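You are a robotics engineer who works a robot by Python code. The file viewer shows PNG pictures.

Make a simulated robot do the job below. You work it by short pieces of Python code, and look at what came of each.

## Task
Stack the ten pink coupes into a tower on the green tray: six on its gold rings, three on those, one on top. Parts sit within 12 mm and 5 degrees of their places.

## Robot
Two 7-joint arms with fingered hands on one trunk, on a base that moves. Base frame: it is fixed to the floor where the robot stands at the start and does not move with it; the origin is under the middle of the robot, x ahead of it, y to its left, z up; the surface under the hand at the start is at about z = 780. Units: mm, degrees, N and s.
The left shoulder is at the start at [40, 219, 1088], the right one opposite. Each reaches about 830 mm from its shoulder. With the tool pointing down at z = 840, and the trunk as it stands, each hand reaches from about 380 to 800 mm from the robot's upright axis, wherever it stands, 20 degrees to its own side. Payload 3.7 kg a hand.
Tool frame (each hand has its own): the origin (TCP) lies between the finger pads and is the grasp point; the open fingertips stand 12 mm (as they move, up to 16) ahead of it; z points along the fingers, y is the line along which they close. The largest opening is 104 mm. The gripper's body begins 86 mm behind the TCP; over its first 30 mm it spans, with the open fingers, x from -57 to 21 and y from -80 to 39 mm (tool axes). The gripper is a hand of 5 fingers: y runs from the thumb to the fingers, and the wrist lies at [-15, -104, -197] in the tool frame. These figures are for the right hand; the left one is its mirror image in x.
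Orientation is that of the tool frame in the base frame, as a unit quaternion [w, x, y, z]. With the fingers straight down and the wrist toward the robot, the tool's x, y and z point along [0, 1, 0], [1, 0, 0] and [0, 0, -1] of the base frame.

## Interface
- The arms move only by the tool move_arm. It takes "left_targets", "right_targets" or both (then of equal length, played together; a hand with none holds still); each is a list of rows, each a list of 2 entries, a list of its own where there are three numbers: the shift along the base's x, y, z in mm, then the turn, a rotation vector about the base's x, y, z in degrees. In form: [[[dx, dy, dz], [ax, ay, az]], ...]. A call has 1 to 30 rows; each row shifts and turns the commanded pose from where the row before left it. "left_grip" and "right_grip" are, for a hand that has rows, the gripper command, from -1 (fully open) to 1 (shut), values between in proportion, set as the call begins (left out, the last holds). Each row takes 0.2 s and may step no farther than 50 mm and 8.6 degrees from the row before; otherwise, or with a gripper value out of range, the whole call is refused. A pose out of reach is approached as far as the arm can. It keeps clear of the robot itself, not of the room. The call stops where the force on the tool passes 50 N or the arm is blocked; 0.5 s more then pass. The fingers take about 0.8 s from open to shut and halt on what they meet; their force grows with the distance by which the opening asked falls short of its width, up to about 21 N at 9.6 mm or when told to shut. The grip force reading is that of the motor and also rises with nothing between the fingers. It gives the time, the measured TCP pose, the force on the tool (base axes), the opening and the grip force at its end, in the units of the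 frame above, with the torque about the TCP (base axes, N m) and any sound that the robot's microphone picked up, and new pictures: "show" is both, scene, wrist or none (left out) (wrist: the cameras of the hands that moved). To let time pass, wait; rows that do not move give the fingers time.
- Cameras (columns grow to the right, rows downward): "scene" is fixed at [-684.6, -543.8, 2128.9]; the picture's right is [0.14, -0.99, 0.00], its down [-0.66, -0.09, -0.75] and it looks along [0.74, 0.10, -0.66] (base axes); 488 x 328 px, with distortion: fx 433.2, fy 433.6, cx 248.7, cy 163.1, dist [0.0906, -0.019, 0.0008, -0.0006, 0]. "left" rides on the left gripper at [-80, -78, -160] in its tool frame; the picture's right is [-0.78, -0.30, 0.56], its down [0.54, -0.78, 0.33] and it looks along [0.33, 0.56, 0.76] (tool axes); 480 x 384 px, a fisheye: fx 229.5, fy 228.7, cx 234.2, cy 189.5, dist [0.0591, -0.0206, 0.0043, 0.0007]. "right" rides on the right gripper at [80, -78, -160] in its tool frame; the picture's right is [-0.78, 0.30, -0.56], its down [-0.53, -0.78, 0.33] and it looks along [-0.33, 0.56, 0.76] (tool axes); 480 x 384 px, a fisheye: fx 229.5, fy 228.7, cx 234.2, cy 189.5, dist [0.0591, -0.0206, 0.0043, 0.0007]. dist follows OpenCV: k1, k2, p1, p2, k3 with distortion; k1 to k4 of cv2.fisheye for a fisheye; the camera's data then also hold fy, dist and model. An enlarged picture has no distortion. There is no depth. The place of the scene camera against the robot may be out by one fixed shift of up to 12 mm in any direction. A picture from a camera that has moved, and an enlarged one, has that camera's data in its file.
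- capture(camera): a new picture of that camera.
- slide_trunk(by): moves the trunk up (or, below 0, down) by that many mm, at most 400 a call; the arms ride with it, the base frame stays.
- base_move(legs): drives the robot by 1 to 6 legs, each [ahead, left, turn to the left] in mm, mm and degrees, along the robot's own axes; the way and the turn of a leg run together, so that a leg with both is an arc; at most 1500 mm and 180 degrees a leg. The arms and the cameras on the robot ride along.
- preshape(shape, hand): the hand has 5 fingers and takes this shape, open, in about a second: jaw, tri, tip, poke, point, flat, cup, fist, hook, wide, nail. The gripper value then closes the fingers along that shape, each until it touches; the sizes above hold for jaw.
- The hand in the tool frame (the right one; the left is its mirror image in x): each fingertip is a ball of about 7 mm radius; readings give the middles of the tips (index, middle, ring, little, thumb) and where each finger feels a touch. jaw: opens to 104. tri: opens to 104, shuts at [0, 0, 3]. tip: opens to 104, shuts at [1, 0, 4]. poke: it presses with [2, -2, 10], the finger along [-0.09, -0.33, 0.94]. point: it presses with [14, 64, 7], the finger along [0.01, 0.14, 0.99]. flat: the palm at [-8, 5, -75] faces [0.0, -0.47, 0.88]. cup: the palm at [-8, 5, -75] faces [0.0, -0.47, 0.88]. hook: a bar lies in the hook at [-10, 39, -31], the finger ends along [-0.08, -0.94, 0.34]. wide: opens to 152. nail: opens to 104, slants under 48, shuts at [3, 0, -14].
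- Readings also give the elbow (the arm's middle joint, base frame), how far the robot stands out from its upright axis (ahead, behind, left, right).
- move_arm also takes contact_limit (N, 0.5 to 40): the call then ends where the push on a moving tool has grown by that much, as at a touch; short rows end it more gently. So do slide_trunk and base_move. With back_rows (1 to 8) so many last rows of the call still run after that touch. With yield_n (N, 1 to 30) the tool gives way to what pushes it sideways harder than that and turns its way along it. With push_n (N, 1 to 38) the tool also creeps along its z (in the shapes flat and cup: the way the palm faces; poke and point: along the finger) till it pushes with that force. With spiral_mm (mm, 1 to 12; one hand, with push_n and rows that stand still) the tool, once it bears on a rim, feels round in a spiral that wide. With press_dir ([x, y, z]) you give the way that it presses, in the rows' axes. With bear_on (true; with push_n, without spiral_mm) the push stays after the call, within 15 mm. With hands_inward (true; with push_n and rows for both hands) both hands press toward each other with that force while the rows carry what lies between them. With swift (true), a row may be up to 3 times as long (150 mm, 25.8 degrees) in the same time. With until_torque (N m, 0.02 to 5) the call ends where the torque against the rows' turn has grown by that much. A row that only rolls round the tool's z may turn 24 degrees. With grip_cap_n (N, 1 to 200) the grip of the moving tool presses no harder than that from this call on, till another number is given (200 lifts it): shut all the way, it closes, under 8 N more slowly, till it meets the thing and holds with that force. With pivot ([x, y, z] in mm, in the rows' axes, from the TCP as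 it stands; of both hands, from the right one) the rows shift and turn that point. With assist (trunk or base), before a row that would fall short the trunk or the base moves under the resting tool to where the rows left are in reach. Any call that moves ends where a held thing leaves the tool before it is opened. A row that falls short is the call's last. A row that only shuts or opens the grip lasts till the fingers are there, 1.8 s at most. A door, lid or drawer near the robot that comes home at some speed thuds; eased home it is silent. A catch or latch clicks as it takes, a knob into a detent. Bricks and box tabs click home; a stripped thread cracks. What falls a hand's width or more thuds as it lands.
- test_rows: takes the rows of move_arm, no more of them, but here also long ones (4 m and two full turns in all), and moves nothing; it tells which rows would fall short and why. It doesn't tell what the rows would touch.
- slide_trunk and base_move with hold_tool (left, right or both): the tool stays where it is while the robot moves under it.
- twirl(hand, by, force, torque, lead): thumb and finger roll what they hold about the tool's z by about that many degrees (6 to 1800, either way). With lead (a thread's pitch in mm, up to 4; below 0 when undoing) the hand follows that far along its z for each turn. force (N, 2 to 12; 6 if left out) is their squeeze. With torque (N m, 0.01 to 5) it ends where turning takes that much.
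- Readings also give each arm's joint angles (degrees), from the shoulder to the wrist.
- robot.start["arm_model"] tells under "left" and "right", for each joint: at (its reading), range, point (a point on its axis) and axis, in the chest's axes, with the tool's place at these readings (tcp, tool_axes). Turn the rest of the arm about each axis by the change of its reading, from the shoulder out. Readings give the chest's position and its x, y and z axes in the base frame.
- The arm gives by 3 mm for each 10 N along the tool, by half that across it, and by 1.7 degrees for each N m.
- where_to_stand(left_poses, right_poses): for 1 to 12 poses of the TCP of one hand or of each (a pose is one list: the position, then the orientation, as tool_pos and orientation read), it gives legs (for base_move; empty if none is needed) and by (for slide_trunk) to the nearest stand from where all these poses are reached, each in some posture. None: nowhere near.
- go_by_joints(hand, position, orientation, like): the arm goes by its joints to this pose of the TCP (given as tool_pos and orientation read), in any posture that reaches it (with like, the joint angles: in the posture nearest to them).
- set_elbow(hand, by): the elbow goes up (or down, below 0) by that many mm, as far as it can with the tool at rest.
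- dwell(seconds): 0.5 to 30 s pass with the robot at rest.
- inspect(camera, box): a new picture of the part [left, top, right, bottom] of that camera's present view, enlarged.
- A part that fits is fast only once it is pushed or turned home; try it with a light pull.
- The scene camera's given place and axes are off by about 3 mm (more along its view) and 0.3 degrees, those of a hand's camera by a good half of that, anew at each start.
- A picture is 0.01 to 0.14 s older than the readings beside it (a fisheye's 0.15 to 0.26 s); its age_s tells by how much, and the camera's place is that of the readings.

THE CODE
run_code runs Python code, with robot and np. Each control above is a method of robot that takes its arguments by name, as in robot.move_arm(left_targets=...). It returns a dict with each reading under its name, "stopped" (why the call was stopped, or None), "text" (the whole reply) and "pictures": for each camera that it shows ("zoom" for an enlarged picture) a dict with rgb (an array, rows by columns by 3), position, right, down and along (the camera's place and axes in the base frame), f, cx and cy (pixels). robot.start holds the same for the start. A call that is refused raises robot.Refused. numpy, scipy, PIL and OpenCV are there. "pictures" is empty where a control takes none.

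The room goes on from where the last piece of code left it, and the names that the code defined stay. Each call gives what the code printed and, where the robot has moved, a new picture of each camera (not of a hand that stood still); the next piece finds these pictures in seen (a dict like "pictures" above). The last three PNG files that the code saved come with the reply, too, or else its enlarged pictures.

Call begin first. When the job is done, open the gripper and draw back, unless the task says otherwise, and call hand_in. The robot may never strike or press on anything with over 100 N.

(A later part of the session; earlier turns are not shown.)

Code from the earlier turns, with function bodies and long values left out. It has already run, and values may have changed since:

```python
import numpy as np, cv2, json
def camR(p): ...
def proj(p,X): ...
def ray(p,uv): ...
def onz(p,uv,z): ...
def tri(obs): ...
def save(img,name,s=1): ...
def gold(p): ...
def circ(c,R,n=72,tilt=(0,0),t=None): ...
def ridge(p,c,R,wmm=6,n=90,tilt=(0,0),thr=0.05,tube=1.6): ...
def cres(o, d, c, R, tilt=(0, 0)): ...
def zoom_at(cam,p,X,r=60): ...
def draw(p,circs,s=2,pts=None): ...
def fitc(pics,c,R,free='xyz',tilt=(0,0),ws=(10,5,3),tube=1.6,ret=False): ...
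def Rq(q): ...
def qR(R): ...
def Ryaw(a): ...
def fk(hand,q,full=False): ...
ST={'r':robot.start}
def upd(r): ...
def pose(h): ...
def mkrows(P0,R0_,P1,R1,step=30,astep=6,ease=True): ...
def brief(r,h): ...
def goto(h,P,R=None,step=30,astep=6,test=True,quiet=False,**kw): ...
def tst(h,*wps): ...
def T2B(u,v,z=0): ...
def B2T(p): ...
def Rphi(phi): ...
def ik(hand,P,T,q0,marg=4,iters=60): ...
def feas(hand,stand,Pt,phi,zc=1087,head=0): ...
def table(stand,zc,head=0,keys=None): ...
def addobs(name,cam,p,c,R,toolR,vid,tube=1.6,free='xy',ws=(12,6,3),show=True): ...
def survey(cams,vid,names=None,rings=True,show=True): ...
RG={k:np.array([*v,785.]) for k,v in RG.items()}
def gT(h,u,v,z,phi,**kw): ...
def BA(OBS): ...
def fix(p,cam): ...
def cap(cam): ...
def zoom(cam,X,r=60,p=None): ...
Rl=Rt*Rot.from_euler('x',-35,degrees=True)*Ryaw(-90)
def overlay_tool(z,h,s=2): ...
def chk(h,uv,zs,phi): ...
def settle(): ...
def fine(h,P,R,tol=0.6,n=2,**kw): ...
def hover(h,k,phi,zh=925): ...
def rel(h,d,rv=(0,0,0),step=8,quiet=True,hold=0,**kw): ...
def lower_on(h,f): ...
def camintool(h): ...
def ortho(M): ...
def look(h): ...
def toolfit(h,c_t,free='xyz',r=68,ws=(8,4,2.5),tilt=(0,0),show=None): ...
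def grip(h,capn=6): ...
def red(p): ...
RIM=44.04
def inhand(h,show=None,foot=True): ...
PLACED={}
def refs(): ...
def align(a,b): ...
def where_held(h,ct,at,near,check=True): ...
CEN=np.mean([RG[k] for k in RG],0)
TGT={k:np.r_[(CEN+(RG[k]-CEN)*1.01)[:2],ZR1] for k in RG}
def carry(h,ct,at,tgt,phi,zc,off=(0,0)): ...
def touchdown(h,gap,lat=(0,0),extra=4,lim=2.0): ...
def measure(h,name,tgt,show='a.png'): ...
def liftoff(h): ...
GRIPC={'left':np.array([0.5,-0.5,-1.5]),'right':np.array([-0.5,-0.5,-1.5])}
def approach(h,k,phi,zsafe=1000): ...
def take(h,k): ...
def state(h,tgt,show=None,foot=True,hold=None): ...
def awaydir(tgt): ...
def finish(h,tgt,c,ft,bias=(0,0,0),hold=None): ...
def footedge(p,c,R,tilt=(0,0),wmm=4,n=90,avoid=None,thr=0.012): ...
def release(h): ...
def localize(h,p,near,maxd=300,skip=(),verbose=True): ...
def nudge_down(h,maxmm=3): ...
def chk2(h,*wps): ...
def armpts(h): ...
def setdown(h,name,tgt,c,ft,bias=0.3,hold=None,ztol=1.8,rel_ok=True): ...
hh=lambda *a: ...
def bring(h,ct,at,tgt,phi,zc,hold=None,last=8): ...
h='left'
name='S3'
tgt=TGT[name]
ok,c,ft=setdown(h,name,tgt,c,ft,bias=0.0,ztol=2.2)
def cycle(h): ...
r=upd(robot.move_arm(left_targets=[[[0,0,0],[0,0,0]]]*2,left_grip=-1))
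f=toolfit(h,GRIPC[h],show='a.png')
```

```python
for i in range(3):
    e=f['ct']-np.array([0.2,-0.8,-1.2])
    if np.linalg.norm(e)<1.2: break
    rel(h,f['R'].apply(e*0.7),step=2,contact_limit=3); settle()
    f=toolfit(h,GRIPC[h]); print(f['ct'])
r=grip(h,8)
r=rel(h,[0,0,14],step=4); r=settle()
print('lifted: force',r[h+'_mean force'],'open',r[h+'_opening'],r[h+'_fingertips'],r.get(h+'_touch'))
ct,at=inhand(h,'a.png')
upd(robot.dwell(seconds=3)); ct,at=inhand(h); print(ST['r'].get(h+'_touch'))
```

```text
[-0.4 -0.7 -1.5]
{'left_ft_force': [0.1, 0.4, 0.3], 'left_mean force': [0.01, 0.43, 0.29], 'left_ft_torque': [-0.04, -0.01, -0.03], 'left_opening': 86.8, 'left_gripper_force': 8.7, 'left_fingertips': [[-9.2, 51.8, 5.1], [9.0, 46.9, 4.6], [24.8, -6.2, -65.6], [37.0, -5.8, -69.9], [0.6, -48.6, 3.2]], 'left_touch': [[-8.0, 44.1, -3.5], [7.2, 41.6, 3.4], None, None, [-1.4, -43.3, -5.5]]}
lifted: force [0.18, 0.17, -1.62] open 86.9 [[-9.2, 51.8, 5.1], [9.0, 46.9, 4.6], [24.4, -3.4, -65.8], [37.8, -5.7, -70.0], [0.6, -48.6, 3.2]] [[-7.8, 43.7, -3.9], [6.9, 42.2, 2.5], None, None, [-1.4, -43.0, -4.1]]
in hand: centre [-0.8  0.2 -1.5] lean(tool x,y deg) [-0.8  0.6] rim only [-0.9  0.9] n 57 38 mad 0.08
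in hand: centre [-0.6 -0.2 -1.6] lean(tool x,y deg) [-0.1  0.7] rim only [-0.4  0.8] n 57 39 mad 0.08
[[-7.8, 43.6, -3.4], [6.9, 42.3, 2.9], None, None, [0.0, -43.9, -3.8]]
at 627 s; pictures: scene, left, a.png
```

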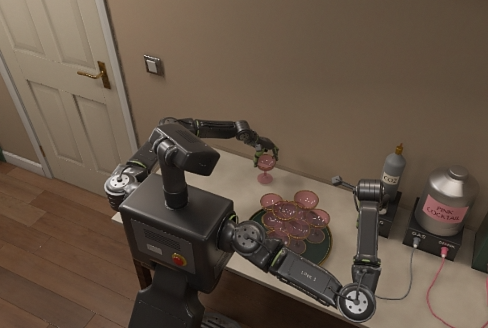

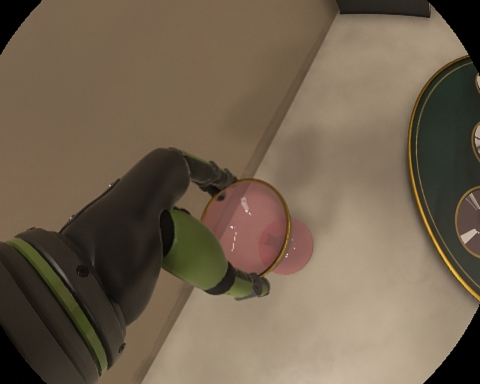

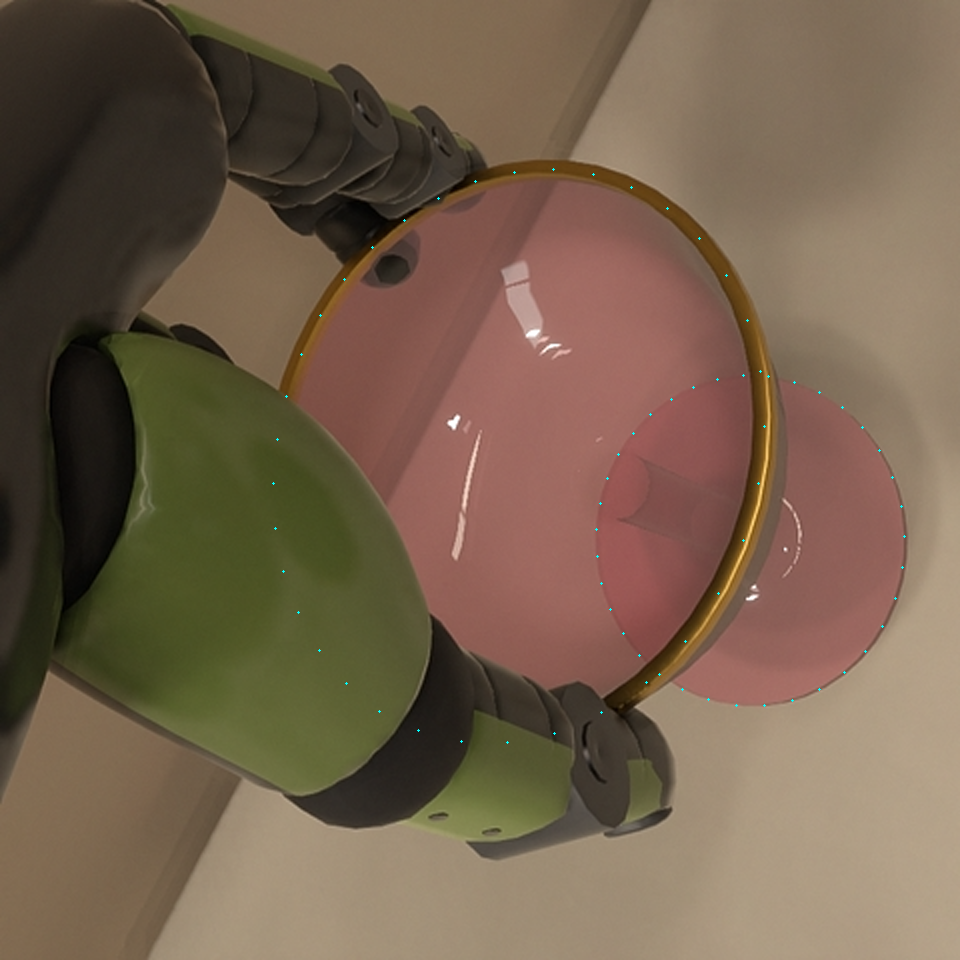

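```python
gT(h,760,-190,1030,-33,step=20)
name='S1'; tgt=TGT[name]
c,a_,ft=bring(h,ct,at,tgt,-28,1125); print(armpts(h),ST['r'].get(h+'_touch'))
```

```text
t=630.0 left pos [ 665.  -416.6 1032.6] yaw -51.8 tilt 0.16 F [0.4, 0.3, -1.2] open 87.3 gf 8.1 elbow [508.4, -51.8, 1259.8] 
t=634.7 left pos [ 453.5 -510.4 1124.8] yaw -46.0 tilt 0.51 F [0.3, 0.3, -1.9] open 85.8 gf 8.5 elbow [432.6, -132.5, 1359.1] 
in hand: centre [-1.4 -0.6 -1.4] lean(tool x,y deg) [-3.1  1.2] rim only [-3.7  1.4] n 56 32 mad 0.08
 loc [ 0.6  0.4 -0.5] [0.01, -0.06, 0.06] {'R2': (77, 0.08), 'R1': (47, 0.11), 'R6': (43, 0.11), 'S3': (73, 0.08), 'S2': (77, 0.11), 'R4': (72, 0.19), 'R3': (71, 0.15), 'R5': (44, 0.08)}
  rim-target [  3.2   2.2 133.1] foot-target [6.3 7.1] lean [-1.8 -2.8] to neighbours {'S2': 99.8, 'S3': 97.1}
in hand: centre [-1.4 -1.8 -1. ] lean(tool x,y deg) [-4.3  1.8] rim only [-4.7  2. ] n 54 27 mad 0.08
 loc [-1.3  0.6  0.1] [-0.05, 0.01, 0.09] {'R2': (70, 0.11), 'R1': (21, 0.19), 'R6': (32, 0.06), 'S3': (68, 0.1), 'S2': (78, 0.06), 'R4': (65, 0.15), 'R3': (74, 0.13)}
  rim-target [ 3.6  4.2 41.4] foot-target [ 7.4 11.4] lean [-2.2 -4.1] to neighbours {'S2': 101.9, 'S3': 98.0}
in hand: centre [-0.8 -1.8 -1.1] lean(tool x,y deg) [-6.3  1.7] rim only [-6.7  2. ] n 55 20 mad 0.08
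 loc [-0.3  0.1 -1.1] [-0.08, -0.04, 0.05] {'R2': (67, 0.14), 'R6': (24, 0.06), 'S3': (86, 0.15), 'S2': (84, 0.16), 'R4': (61, 0.15), 'R3': (71, 0.16), 'R5': (21, 0.23)}
  rim-target [2.3 2.3 8.8] foot-target [6.9 7.2] lean [-2.6 -2.8] to neighbours {'S2': 99.6, 'S3': 96.3}
[[ 204.1   33.6 1163.6]
 [ 500.6   10.2 1275.5]
 [ 513.2  -82.4 1254.4]
 [ 500.4 -272.3 1195.7]
 [ 529.8 -290.3 1152.8]] [[-7.1, 42.6, -2.1], [7.2, 39.9, 2.6], None, None, [-1.3, -44.6, -4.2]]
at 642 s; pictures: scene, left, a.png
```

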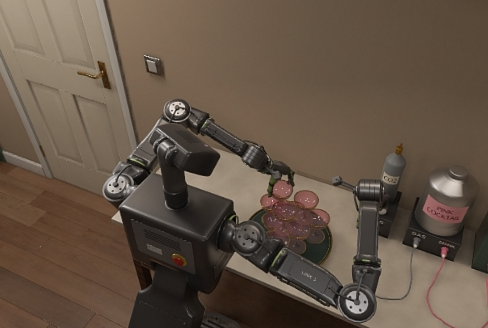

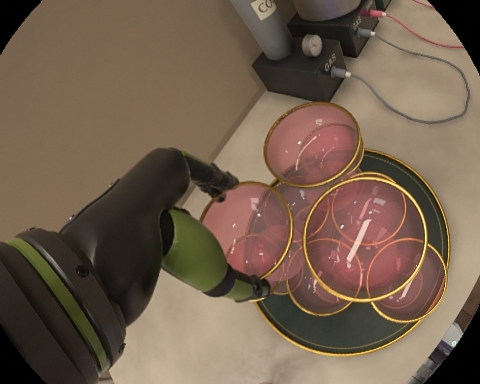

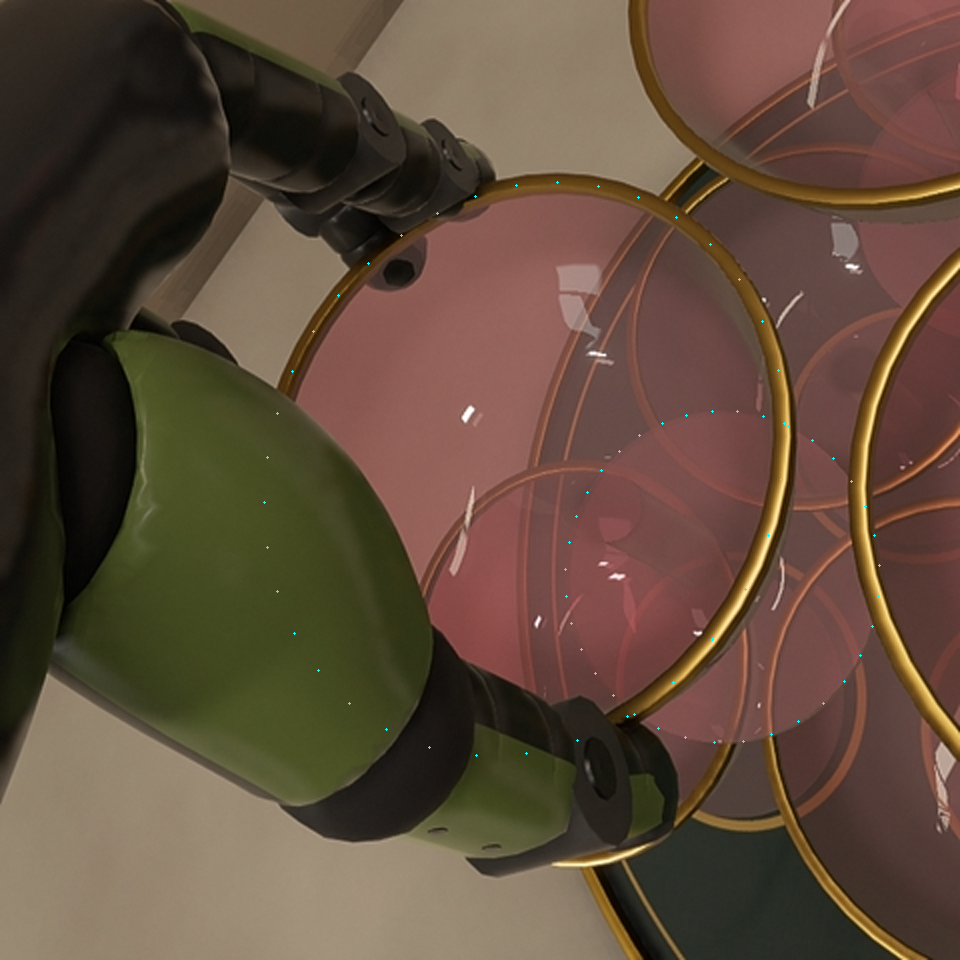

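```python
rv=align(a_,np.array([0,0,1.])).as_rotvec(degrees=True)
print(rv)
rows=[[[0,0,-0.4],(rv/4).tolist()]]*4
r=upd(robot.move_arm(left_targets=rows,contact_limit=3)); print(r['stopped']); settle()
c,a_,ft=state(h,tgt,'a.png'); print(ST['r'].get(h+'_touch'),ST['r'][h+'_fingertips'])
```

```text
[-2.8  2.6  0. ]
None
in hand: centre [-1.5 -1.6 -0.9] lean(tool x,y deg) [-6.8  1.8] rim only [-7.1  2.5] n 55 19 mad 0.07
 loc [ 0.1  1.2 -0.8] [0.01, -0.08, -0.03] {'R2': (71, 0.1), 'R1': (21, 0.12), 'R6': (26, 0.09), 'S3': (63, 0.1), 'S2': (89, 0.07), 'R4': (58, 0.27), 'R3': (75, 0.1)}
  rim-target [2.4 1.6 6.9] foot-target [2.7 1.9] lean [-0.1 -0.2] to neighbours {'S2': 99.0, 'S3': 96.2}
[[-7.9, 41.2, -1.9], [6.4, 40.1, 2.9], None, None, [-1.5, -46.0, -5.2]] [[-8.3, 49.1, 5.2], [8.6, 45.2, 3.5], [24.4, -3.4, -65.8], [37.8, -5.7, -70.0], [-1.1, -49.4, 2.7]]
at 644 s; pictures: scene, left, a.png
```

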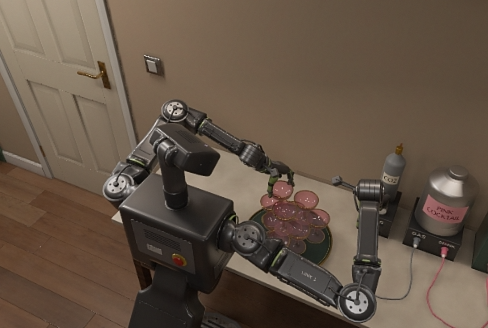

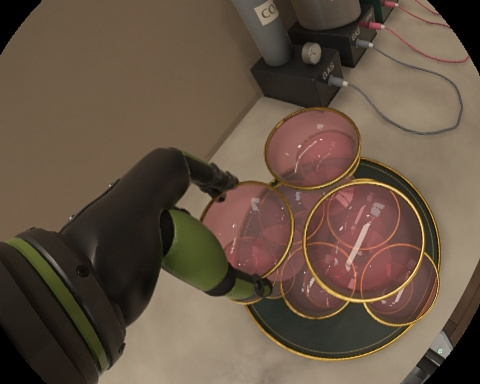

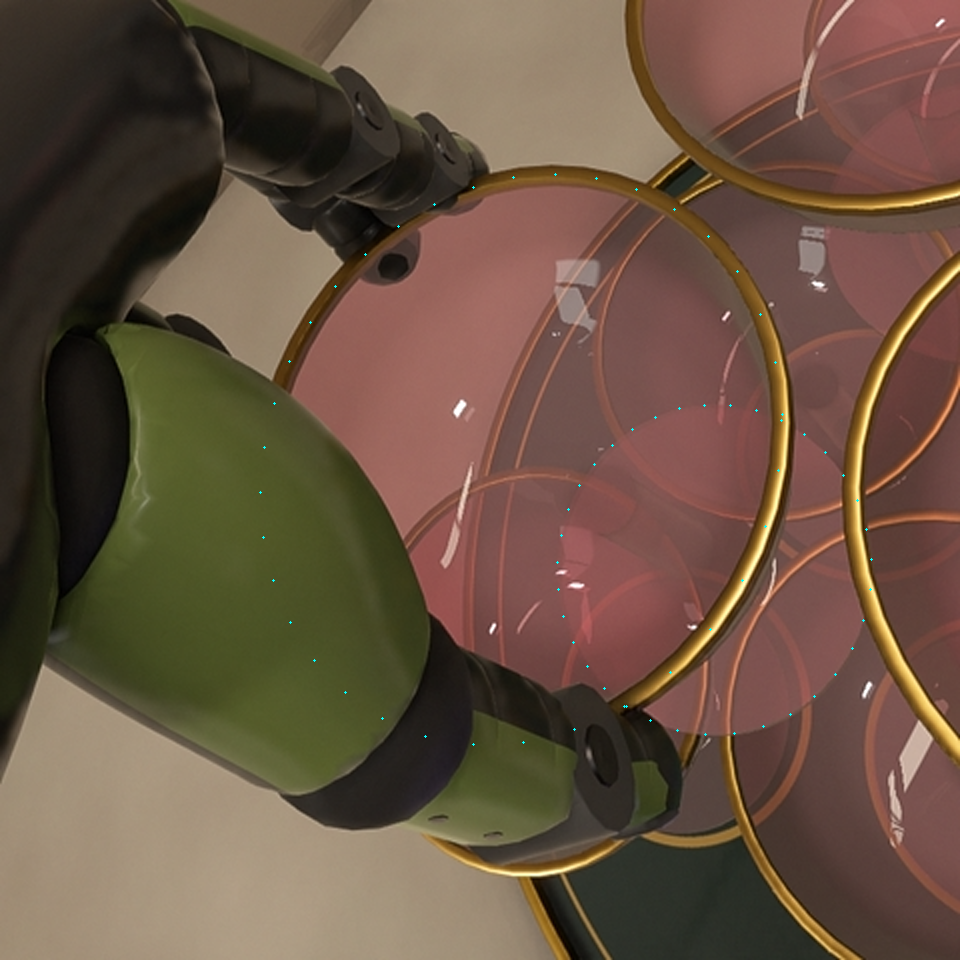

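```python
ok,c,ft=setdown(h,name,tgt,c,ft,bias=-0.5,ztol=2.2)
```

```text
touch: stopped in row 13 (left hand): the force on the tool changed by as much as was asked; the commanded pose now lies on the row's line, as far along as the tool got F [-0.1, 0.1, 0.7] mean [0.1, -0.17, 0.0] torque [-0.03, 0.0, 0.04] open 87.7
in hand: centre [-1.1 -1.3 -0.7] lean(tool x,y deg) [-6.7  1.5] rim only [-7.1  2.2] n 56 25 mad 0.07
 loc [-0.1  1.2 -0.3] [-0.03, -0.05, 0.04] {'R2': (67, 0.08), 'R1': (20, 0.1), 'R6': (28, 0.15), 'S3': (68, 0.11), 'S2': (89, 0.08), 'R4': (63, 0.19), 'R3': (72, 0.08)}
  rim-target [ 0.9  0.4 -0.1] foot-target [1.5 0.3] lean [-0.3  0.1] to neighbours {'S2': 97.4, 'S3': 94.5}
ok to release True
released: open 96.8 [ 58.   59.2 -59.8] touch None
 loc [-0.5 -0.5 -0.7] [-0.02, -0.11, 0.07] {'R2': (70, 0.15), 'S3': (75, 0.11), 'S2': (84, 0.14), 'R4': (67, 0.19), 'R3': (79, 0.12)}
S1 stands at [ 449.9 -513.   993.7] off target [0.9 0.9 0.1] tilt [ 0.1 -0.6] {'n': [67], 'mad': 0.05}
{'R2': 118.5, 'R6': 119.3, 'R1': 118.4, 'S2': 97.9, 'S3': 94.7}
at 659 s; pictures: scene, left, a.png
```

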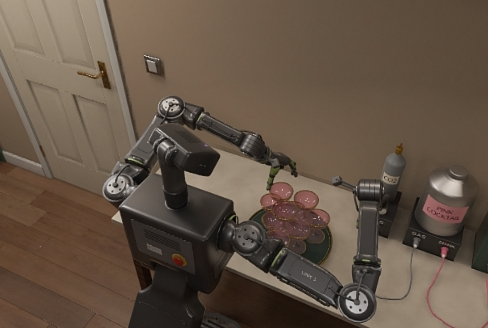

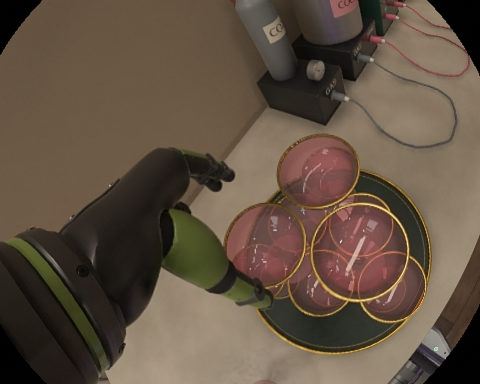

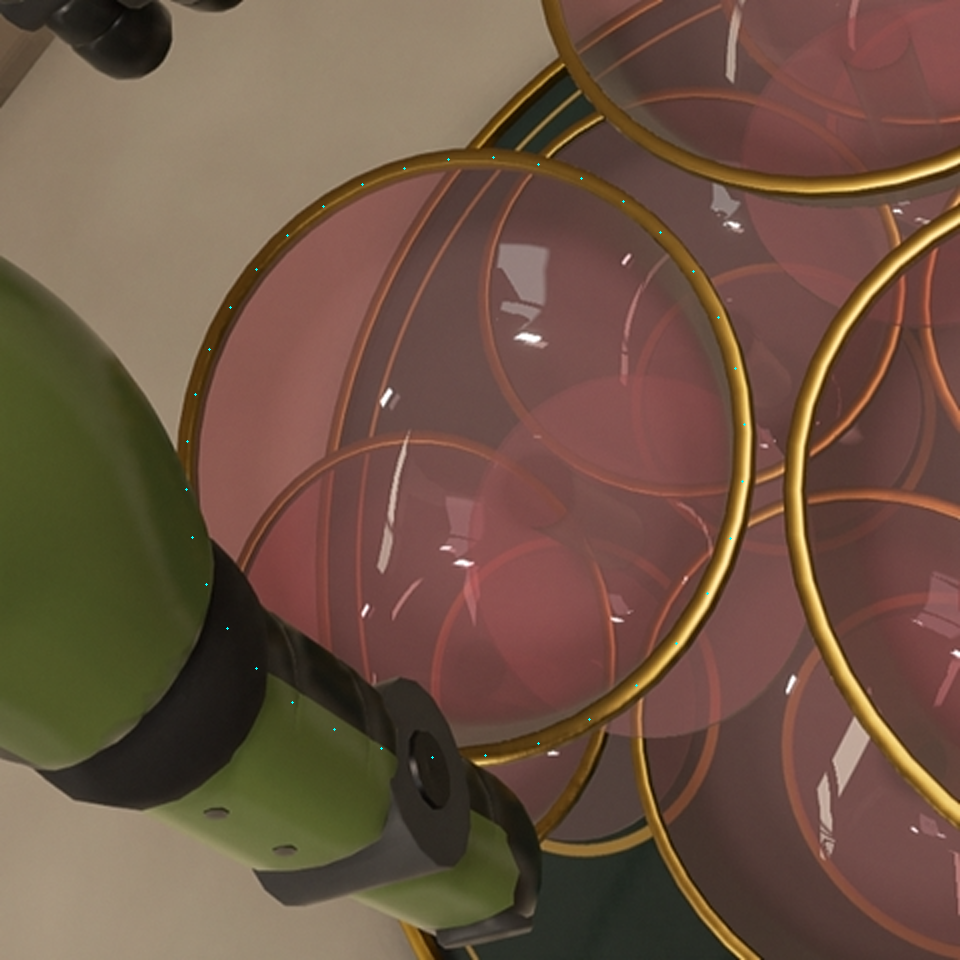

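```python
goto(h,pose(h)[0]*[1,1,0]+[0,0,1090],step=20)
gT(h,560,-140,1070,-70)
r=upd(robot.preshape(shape='jaw',hand='left')); r=upd(robot.preshape(shape='tri',hand='left')); cycle(h)
TGT['T']=np.r_[np.mean([PLACED[k] for k in ('S1','S2','S3')],0)[:2],993.3+105.2]; print(TGT['T'],CEN,B2T(TGT['T']))
print(chk2(h,(478,-113,1070,-85),(478,-113,876,-85),(478,-113,1145,-85),(558,-398,1145,-80),(558,-398,1092,-80),(558,-398,1190,-80)))
GRIPC['left']=np.array([0.7,-1.0,-2.0])
f=approach('left','C',-85)
print(ST['r']['left_mean force'],ST['r'].get('left_touch'),armpts(h),ST['r']['left_joint angles'])
ct,at=take('left','C'); print(ST['r']['left_fingertips'])
```

```text
t=662.3 left pos [ 452.4 -513.6 1090. ] yaw -46.0 tilt 6.63 F [0.0, -0.2, 0.2] open 96.8 gf 0.0 elbow [477.0, -121.3, 1308.2] 
t=665.4 left pos [ 488.3 -306.7 1070.2] yaw -87.7 tilt 0.16 F [-0.5, 0.5, 0.3] open 96.8 gf 0.1 elbow [492.4, 92.6, 1236.9] 
[[-7.0, 59.4, 2.9], [8.5, 58.9, 3.6], [25.2, -6.3, -55.0], [36.7, -7.8, -60.8], [-0.1, -59.5, 1.0]] 103.9
[ 409.  -550.9 1098.5] [ 407.7 -550.   784.9] [ 559.2 -397.5 1098.5]
every row is in reach
t=672.2 left pos [ 417.4 -255.2 1069.7] yaw -103.1 tilt 0.34 F [-0.3, 0.0, 0.2] open 104.0 gf 0.1 elbow [470.1, 134.2, 1224.9] 
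t=674.5 left pos [ 421.2 -254.8  922.5] yaw -103.1 tilt 0.26 F [0.0, 0.3, 0.2] open 104.0 gf 0.0 elbow [476.6, 134.9, 1158.4] 
hover: rim in tool [ 1.4  2.  40.6] world-map [ 0.9 -2.5  1.4] {'n': [71], 'mad': 0.05}
above:  [ 0.3 -2.  17.5] {'n': [61], 'mad': 0.06}
round:  [-0.2 -1.2 -2.7] {'n': [55], 'mad': 0.07}
[-0.25, 0.04, 0.25] None [[ 205.    35.  1164. ]
 [ 416.6  270.7 1137.7]
 [ 451.6  184.4 1115.3]
 [ 485.7   -8.2 1077.8]
 [ 488.4  -41.3 1033.9]] [84.1, 51.3, -102.8, 129.6, 80.7, -42.2, -7.6]
{'left_ft_force': [0.3, -0.1, -0.7], 'left_mean force': [0.11, 0.35, -0.2], 'left_ft_torque': [-0.01, 0.01, 0.03], 'left_opening': 83.5, 'left_gripper_force': 6.2, 'left_fingertips': [[-9.4, 48.2, 3.9], [9.8, 46.9, 4.5], [25.5, -7.2, -62.6], [36.4, -8.5, -67.8], [-0.6, -49.4, 3.1]], 'left_touch': [[-9.2, 45.0, -4.8], [7.0, 42.1, 2.5], None, None, [0.3, -43.7, -4.2]]}
lifted: force [-0.06, 0.29, -1.06] open 83.5 [[-8.3, 43.7, -4.8], [7.1, 42.5, 2.5], None, None, [-0.8, -44.1, -5.0]]
in hand: centre [-0.6 -0.6 -2.6] lean(tool x,y deg) [-0.9  0.3] rim only [-1.  1.] n 56 37 mad 0.10
[[-9.4, 48.2, 3.9], [9.8, 46.9, 4.5], [24.9, -5.2, -65.3], [37.4, -6.4, -69.4], [-0.6, -49.4, 3.1]]
at 683 s; pictures: scene, left, a.png
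```

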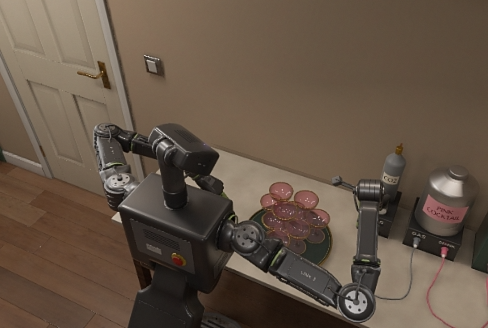

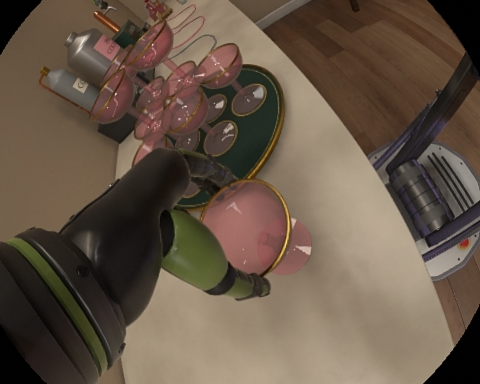

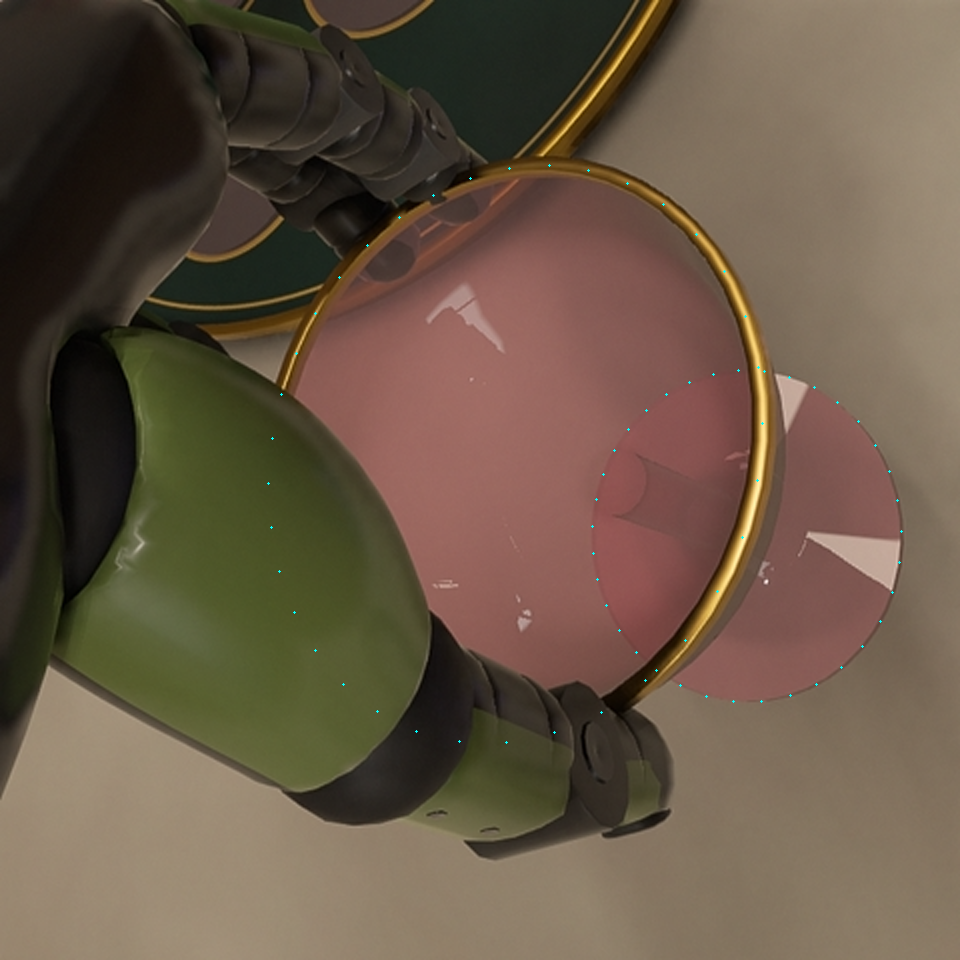

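```python
name='T'; tgt=TGT[name]
c,a_,ft=bring(h,ct,at,tgt,-80,1142,last=9); print(armpts(h),ST['r'].get(h+'_touch'))
```

```text
t=690.3 left pos [ 408.4 -551.2 1142.7] yaw -97.9 tilt 0.57 F [-0.2, 0.7, -1.7] open 83.5 gf 6.4 elbow [467.7, -158.0, 1292.8] 
in hand: centre [-1.  -0.5 -2.3] lean(tool x,y deg) [-1.4  0.2] rim only [-1.2  2. ] n 55 23 mad 0.08
 loc [-0.4  0.9  0.1] [-0.04, 0.11, 0.06] {'S3': (71, 0.17), 'R4': (60, 0.26), 'R2': (65, 0.13), 'S1': (56, 0.06), 'R3': (77, 0.14), 'R1': (51, 0.12)}
  rim-target [ 0.   0.1 44.6] foot-target [1.5 0. ] lean [-0.8  0.1] to neighbours {}
in hand: centre [-1.1 -0.6 -2.2] lean(tool x,y deg) [-1.4  0.3] rim only [-0.9  2.5] n 55 24 mad 0.08
 loc [-0.9  1.   0.4] [0.01, 0.12, 0.05] {'S3': (69, 0.08), 'R4': (59, 0.19), 'R2': (64, 0.12), 'S1': (53, 0.09), 'R3': (74, 0.1), 'R1': (49, 0.08)}
  rim-target [ 0.6  0.1 10.4] foot-target [1.9 0.3] lean [-0.7 -0.1] to neighbours {}
[[ 205.5   34.4 1164.3]
 [ 499.6   -2.4 1279.1]
 [ 530.8  -92.  1292.1]
 [ 557.8 -288.9 1304.5]
 [ 563.2 -321.8 1260.7]] [[-9.0, 42.4, -3.8], [7.4, 42.0, 3.2], None, None, [-0.4, -44.5, -5.0]]
at 693 s; pictures: scene, left, a.png
```

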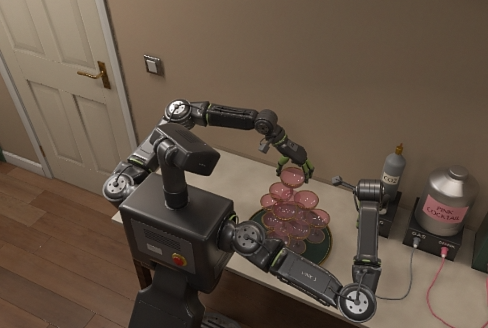

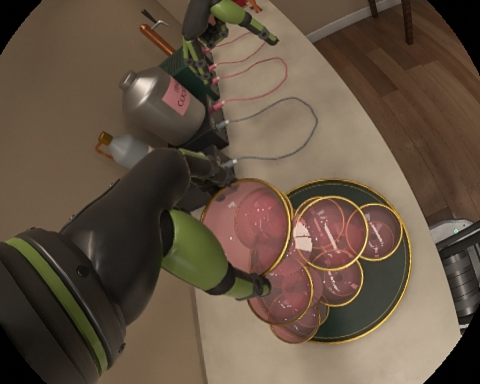

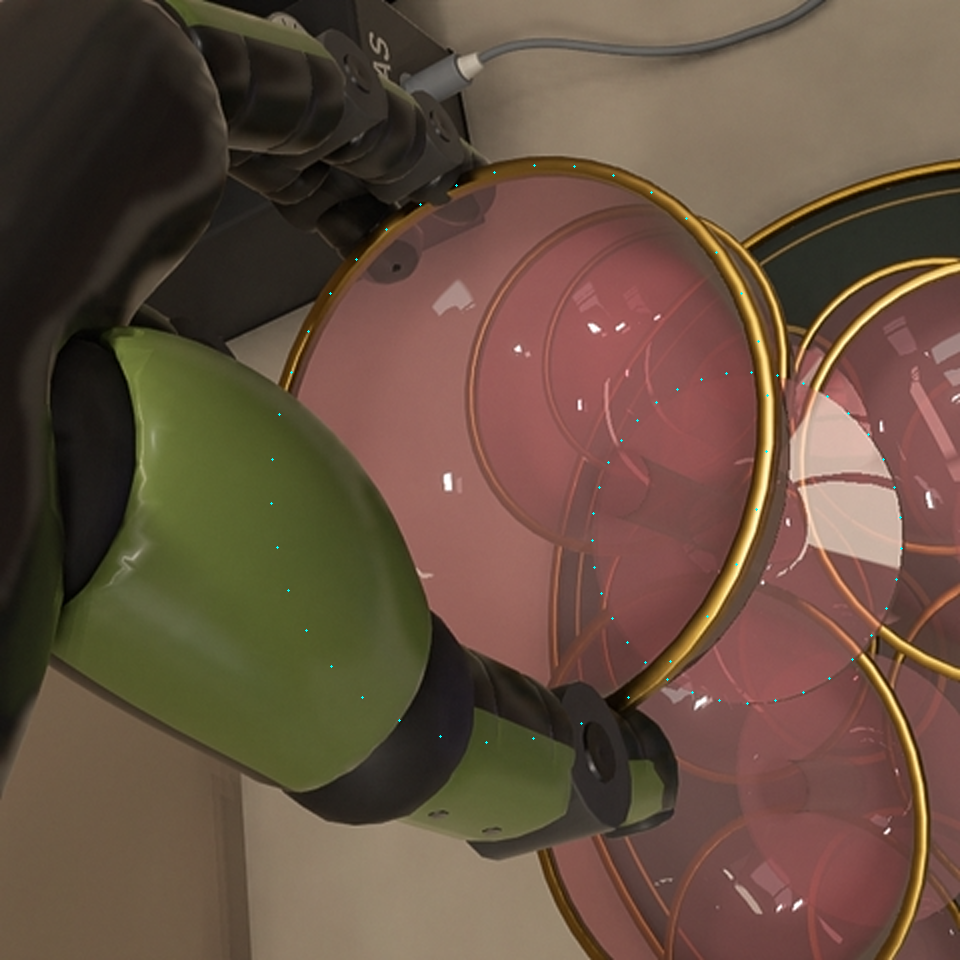

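```python
ok,c,ft=setdown(h,name,tgt,c,ft,bias=0,ztol=2.2)
```

```text
touch: stopped in row 16 (left hand): the force on the tool changed by as much as was asked; the commanded pose now lies on the row's line, as far along as the tool got F [-0.1, 0.0, -1.5] mean [-0.21, -0.13, -1.73] torque [0.01, 0.01, 0.01] open 83.6
  down 0.6 [0.04, 0.0, 0.36]
in hand: centre [-1.1 -0.8 -2.5] lean(tool x,y deg) [-0.7  0.1] rim only [-2.3 -1. ] n 56 26 mad 0.12
 loc [-0.2  1.1  0.5] [0.03, 0.05, -0.04] {'S3': (75, 0.11), 'R4': (56, 0.18), 'R2': (65, 0.11), 'S1': (53, 0.06), 'R3': (74, 0.08), 'R1': (49, 0.05)}
  rim-target [-0.7 -0.3 -0.1] foot-target [-0.6 -0.4] lean [-0.1  0.1] to neighbours {}
ok to release True
released: open 102.9 [ 56.6  59.3 -59.8] touch None
 loc [-0.9  0.8  0.3] [-0.05, 0.1, -0.0] {'S3': (73, 0.09), 'R4': (58, 0.19), 'R2': (61, 0.1), 'S1': (50, 0.11), 'S2': (32, 0.25), 'R3': (79, 0.14), 'R1': (51, 0.17)}
T stands at [ 408.2 -551.5 1098.2] off target [-0.7 -0.6 -0.3] tilt [ 0.2 -0.2] {'n': [81], 'mad': 0.11}
{'S2': 119.0, 'S3': 117.9, 'S1': 118.9}
at 705 s; pictures: scene, left, a.png
```

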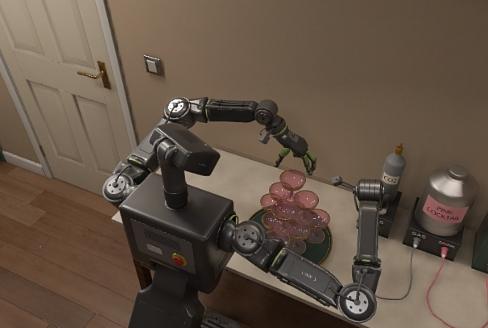

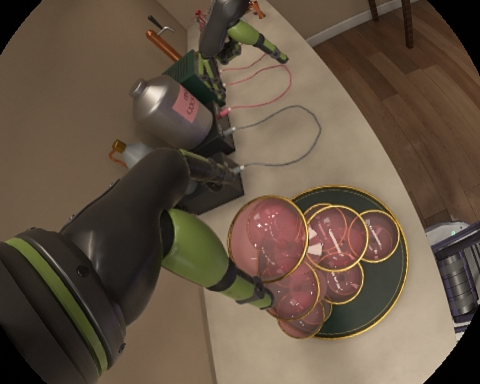

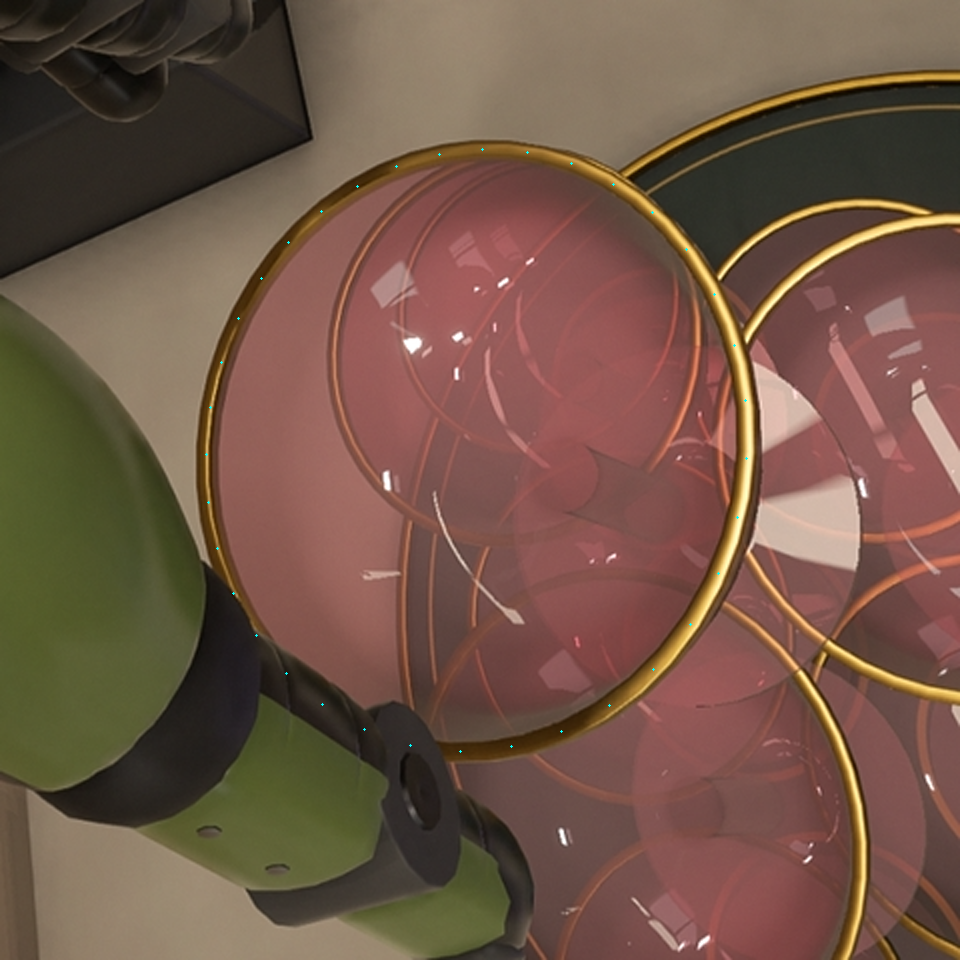

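```python
rel(h,[0,0,30],step=10)
gT(h,600,-100,1180,-80)
r=goto(h,T2B(640,-20,1080),Rl); upd(robot.dwell(seconds=10))
NOM={k:np.r_[RG[k][:2],888.4] for k in RG}
for s,ks in (('S1',('R1','R2','R6')),('S2',('R4','R5','R6')),('S3',('R2','R3','R4'))): NOM[s]=np.r_[np.mean([RG[k] for k in ks],0)[:2],993.4]
NOM['T']=np.r_[CEN[:2],1098.4]
ctr=np.r_[CEN[:2],940]
views={}
for cam in ('left','right'):
    P,R,p=look(cam); T_,Rc,n=localize(cam,p,ctr); views[cam]=p
    for k in PLACED:
        z=zoom(cam,PLACED[k],60,p)
        if z is None: continue
        o=fitc([z],PLACED[k],RIM,'xyz',ws=(5,3,2))
        if o is None or o[1]['n'][0]<45: continue
        o=fitc([z],o[0][:3],RIM,'xyzab',ws=(2,2))
        print(cam,k,'off nominal',T_(o[0][:3])-NOM[k],'tilt',o[0][4:],o[1])
print({k:np.round(PLACED[k]-NOM[k],1).tolist() for k in PLACED})
z=zoom('left',ctr,230,views['left']); save(z['rgb'],'a.png',2)
z=robot.inspect(camera='scene',box=[225,160,360,285])['pictures']['zoom']; save(z['rgb'],'b.png',2)
```

```text
t=708.8 left pos [ 537.8 -278.5 1178.6] yaw -98.4 tilt 0.47 F [0.5, -0.5, -0.4] open 102.9 gf 0.0 elbow [488.5, 82.2, 1257.4] 
t=711.6 left pos [ 603.8 -218.5 1081. ] yaw -107.4 tilt 34.96 F [0.0, 1.0, -0.6] open 102.9 gf 0.1 elbow [458.4, 159.8, 1130.8] 
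 loc [-0.8  2.3  1.4] [0.02, 0.02, -0.16] {'S3': (68, 0.15), 'R4': (41, 0.23), 'R6': (58, 0.17), 'R2': (58, 0.11), 'S1': (73, 0.21), 'S2': (61, 0.17), 'R3': (68, 0.1), 'R1': (71, 0.19), 'R5': (32, 0.24)}
left R3 off nominal [1.1 0.1 0.6] tilt [-0.1  0.1] {'n': [69], 'mad': 0.04}
left R2 off nominal [ 1.3  0.5 -0.3] tilt [-0.3  0.2] {'n': [59], 'mad': 0.05}
left R6 off nominal [-0.3 -3.7 -0.9] tilt [-0.   0.5] {'n': [60], 'mad': 0.11}
left R1 off nominal [ 1.9  0.1 -0.7] tilt [-0.3 -0.1] {'n': [74], 'mad': 0.05}
left S2 off nominal [ 0.5 -3.6 -0.4] tilt [-0.3  0. ] {'n': [62], 'mad': 0.1}
left S3 off nominal [3.8 4.8 1.8] tilt [-0.   0.1] {'n': [70], 'mad': 0.06}
left S1 off nominal [ 2.   0.4 -0.3] tilt [-0.4  0.1] {'n': [73], 'mad': 0.05}
left T off nominal [1.3 0.1 0.2] tilt [-0.3  0.1] {'n': [85], 'mad': 0.05}
 loc [ 0.4 -0.6  0.2] [0.19, 0.03, -0.04] {'R4': (88, 0.14), 'R6': (28, 0.11), 'S2': (86, 0.14), 'R5': (71, 0.15)}
right R4 off nominal [ 0.9 -1.5 -0.7] tilt [0.4 0.3] {'n': [90], 'mad': 0.06}
right R5 off nominal [ 1.7 -2.7 -0.7] tilt [0.1 0. ] {'n': [86], 'mad': 0.07}
right S2 off nominal [ 0.7 -3.3 -0.3] tilt [0.4 0.3] {'n': [90], 'mad': 0.09}
right S3 off nominal [ 1.1 -0.3  0. ] tilt [1.2 0.1] {'n': [45], 'mad': 0.07}
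right T off nominal [ 4.6  1.  -3.7] tilt [ 0.3 -1.2] {'n': [52], 'mad': 0.03}
{'R3': [0.2, -1.0, -0.2], 'R4': [0.7, -1.5, 0.1], 'R2': [1.6, 1.2, -0.1], 'R6': [0.1, -1.7, -0.0], 'R1': [2.2, 1.4, -0.1], 'R5': [1.3, -2.7, -0.1], 'S2': [0.8, -3.5, -0.4], 'S3': [0.9, -0.2, -0.2], 'S1': [2.2, 1.2, 0.3], 'T': [0.5, -1.5, -0.2]}
at 722 s; pictures: scene, left, a.png, b.png
```

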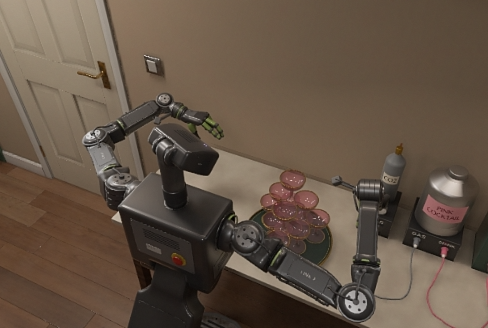

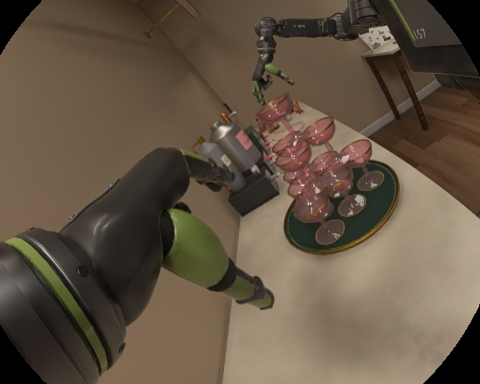

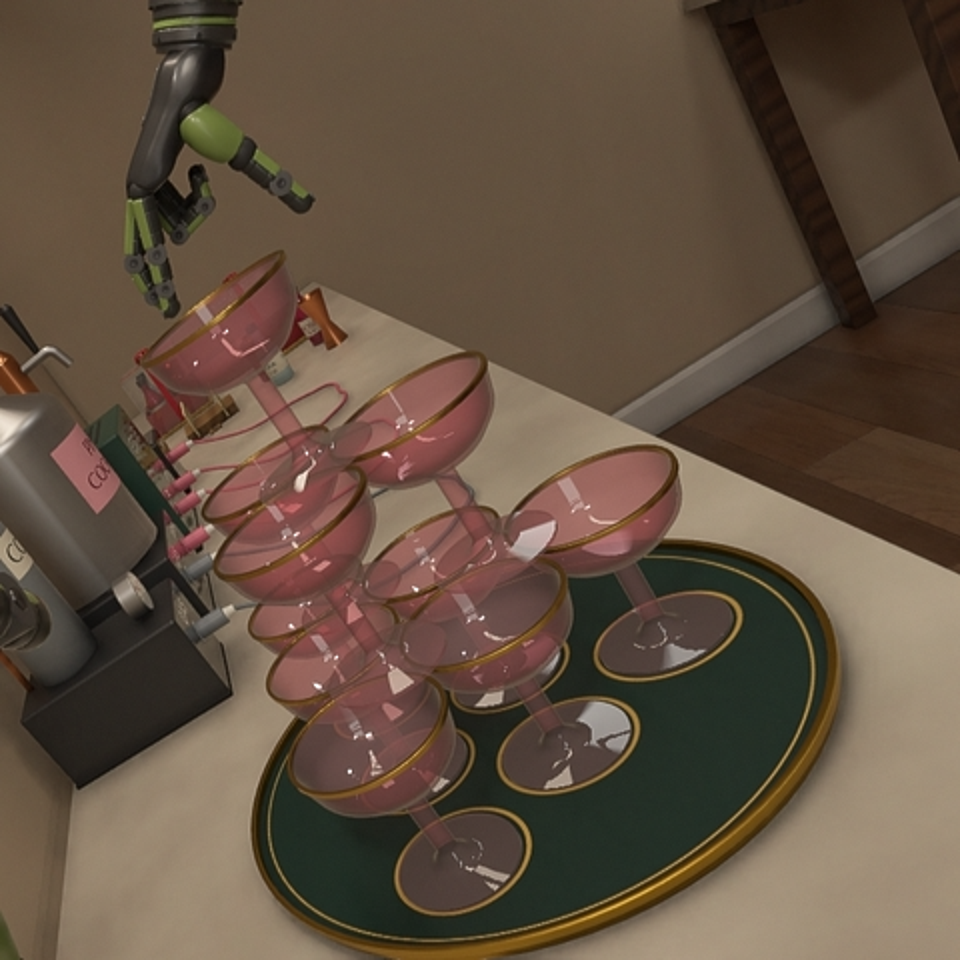

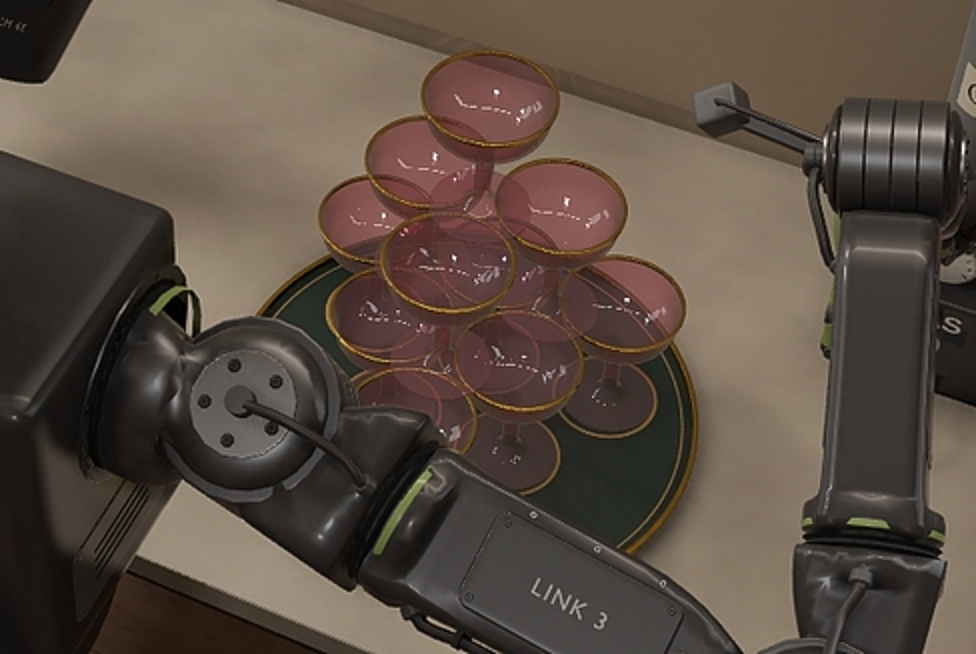

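```python
r=upd(robot.base_move(legs=[[-160,0,0]])); print(r['stopped'],r['robot x, y, heading'],r['left_opening'],r['right_opening'])
r=upd(robot.dwell(seconds=5))
z=robot.inspect(camera='scene',box=[225,150,400,300])['pictures']['zoom']; save(z['rgb'],'a.png',2)
zf=fix(z,'scene')
for k in PLACED:
    zz=zoom('scene',PLACED[k],62); o=fitc([zz],PLACED[k],RIM,'xy',ws=(6,3,2)); print(k,o and (o[0][:2]-NOM[k][:2],o[1]))
save(z['rgb'],'a.png',2)
```

```text
None [-57.9, -176.8, -18.1] 102.9 99.1
R3 (array([0.7, 1. ]), {'n': [90], 'mad': 0.09})
R4 (array([ 0.9, -0.2]), {'n': [89], 'mad': 0.09})
R2 (array([2.1, 3.3]), {'n': [58], 'mad': 0.33})
R6 (array([ 1.2, -0.5]), {'n': [23], 'mad': 0.17})
R1 (array([2. , 2.4]), {'n': [47], 'mad': 0.05})
R5 (array([ 1.6, -1.7]), {'n': [75], 'mad': 0.06})
S2 (array([ 1. , -1.5]), {'n': [89], 'mad': 0.1})
S3 (array([1.4, 1.9]), {'n': [90], 'mad': 0.13})
S1 (array([2. , 2.8]), {'n': [65], 'mad': 0.13})
T (array([1.2, 1.2]), {'n': [90], 'mad': 0.1})
at 728 s; pictures: scene, right, left, a.png
```

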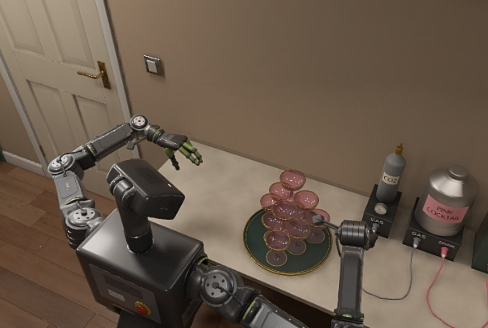

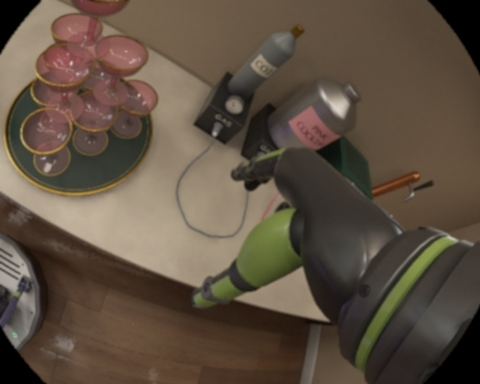

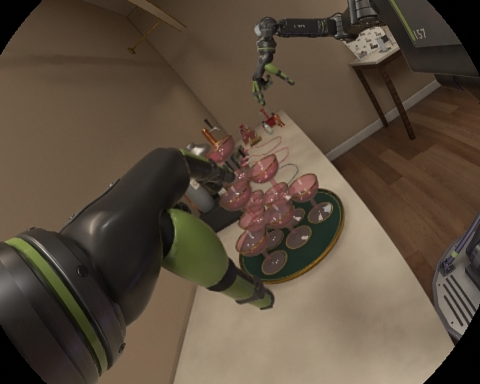

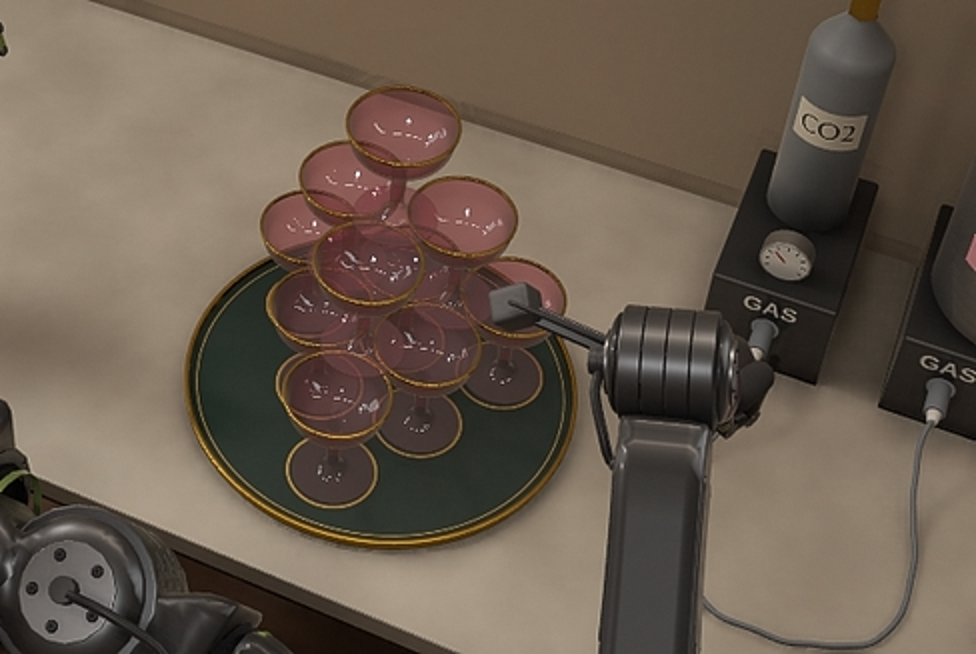

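Request:
hand_in()

```text
Handed in.
```

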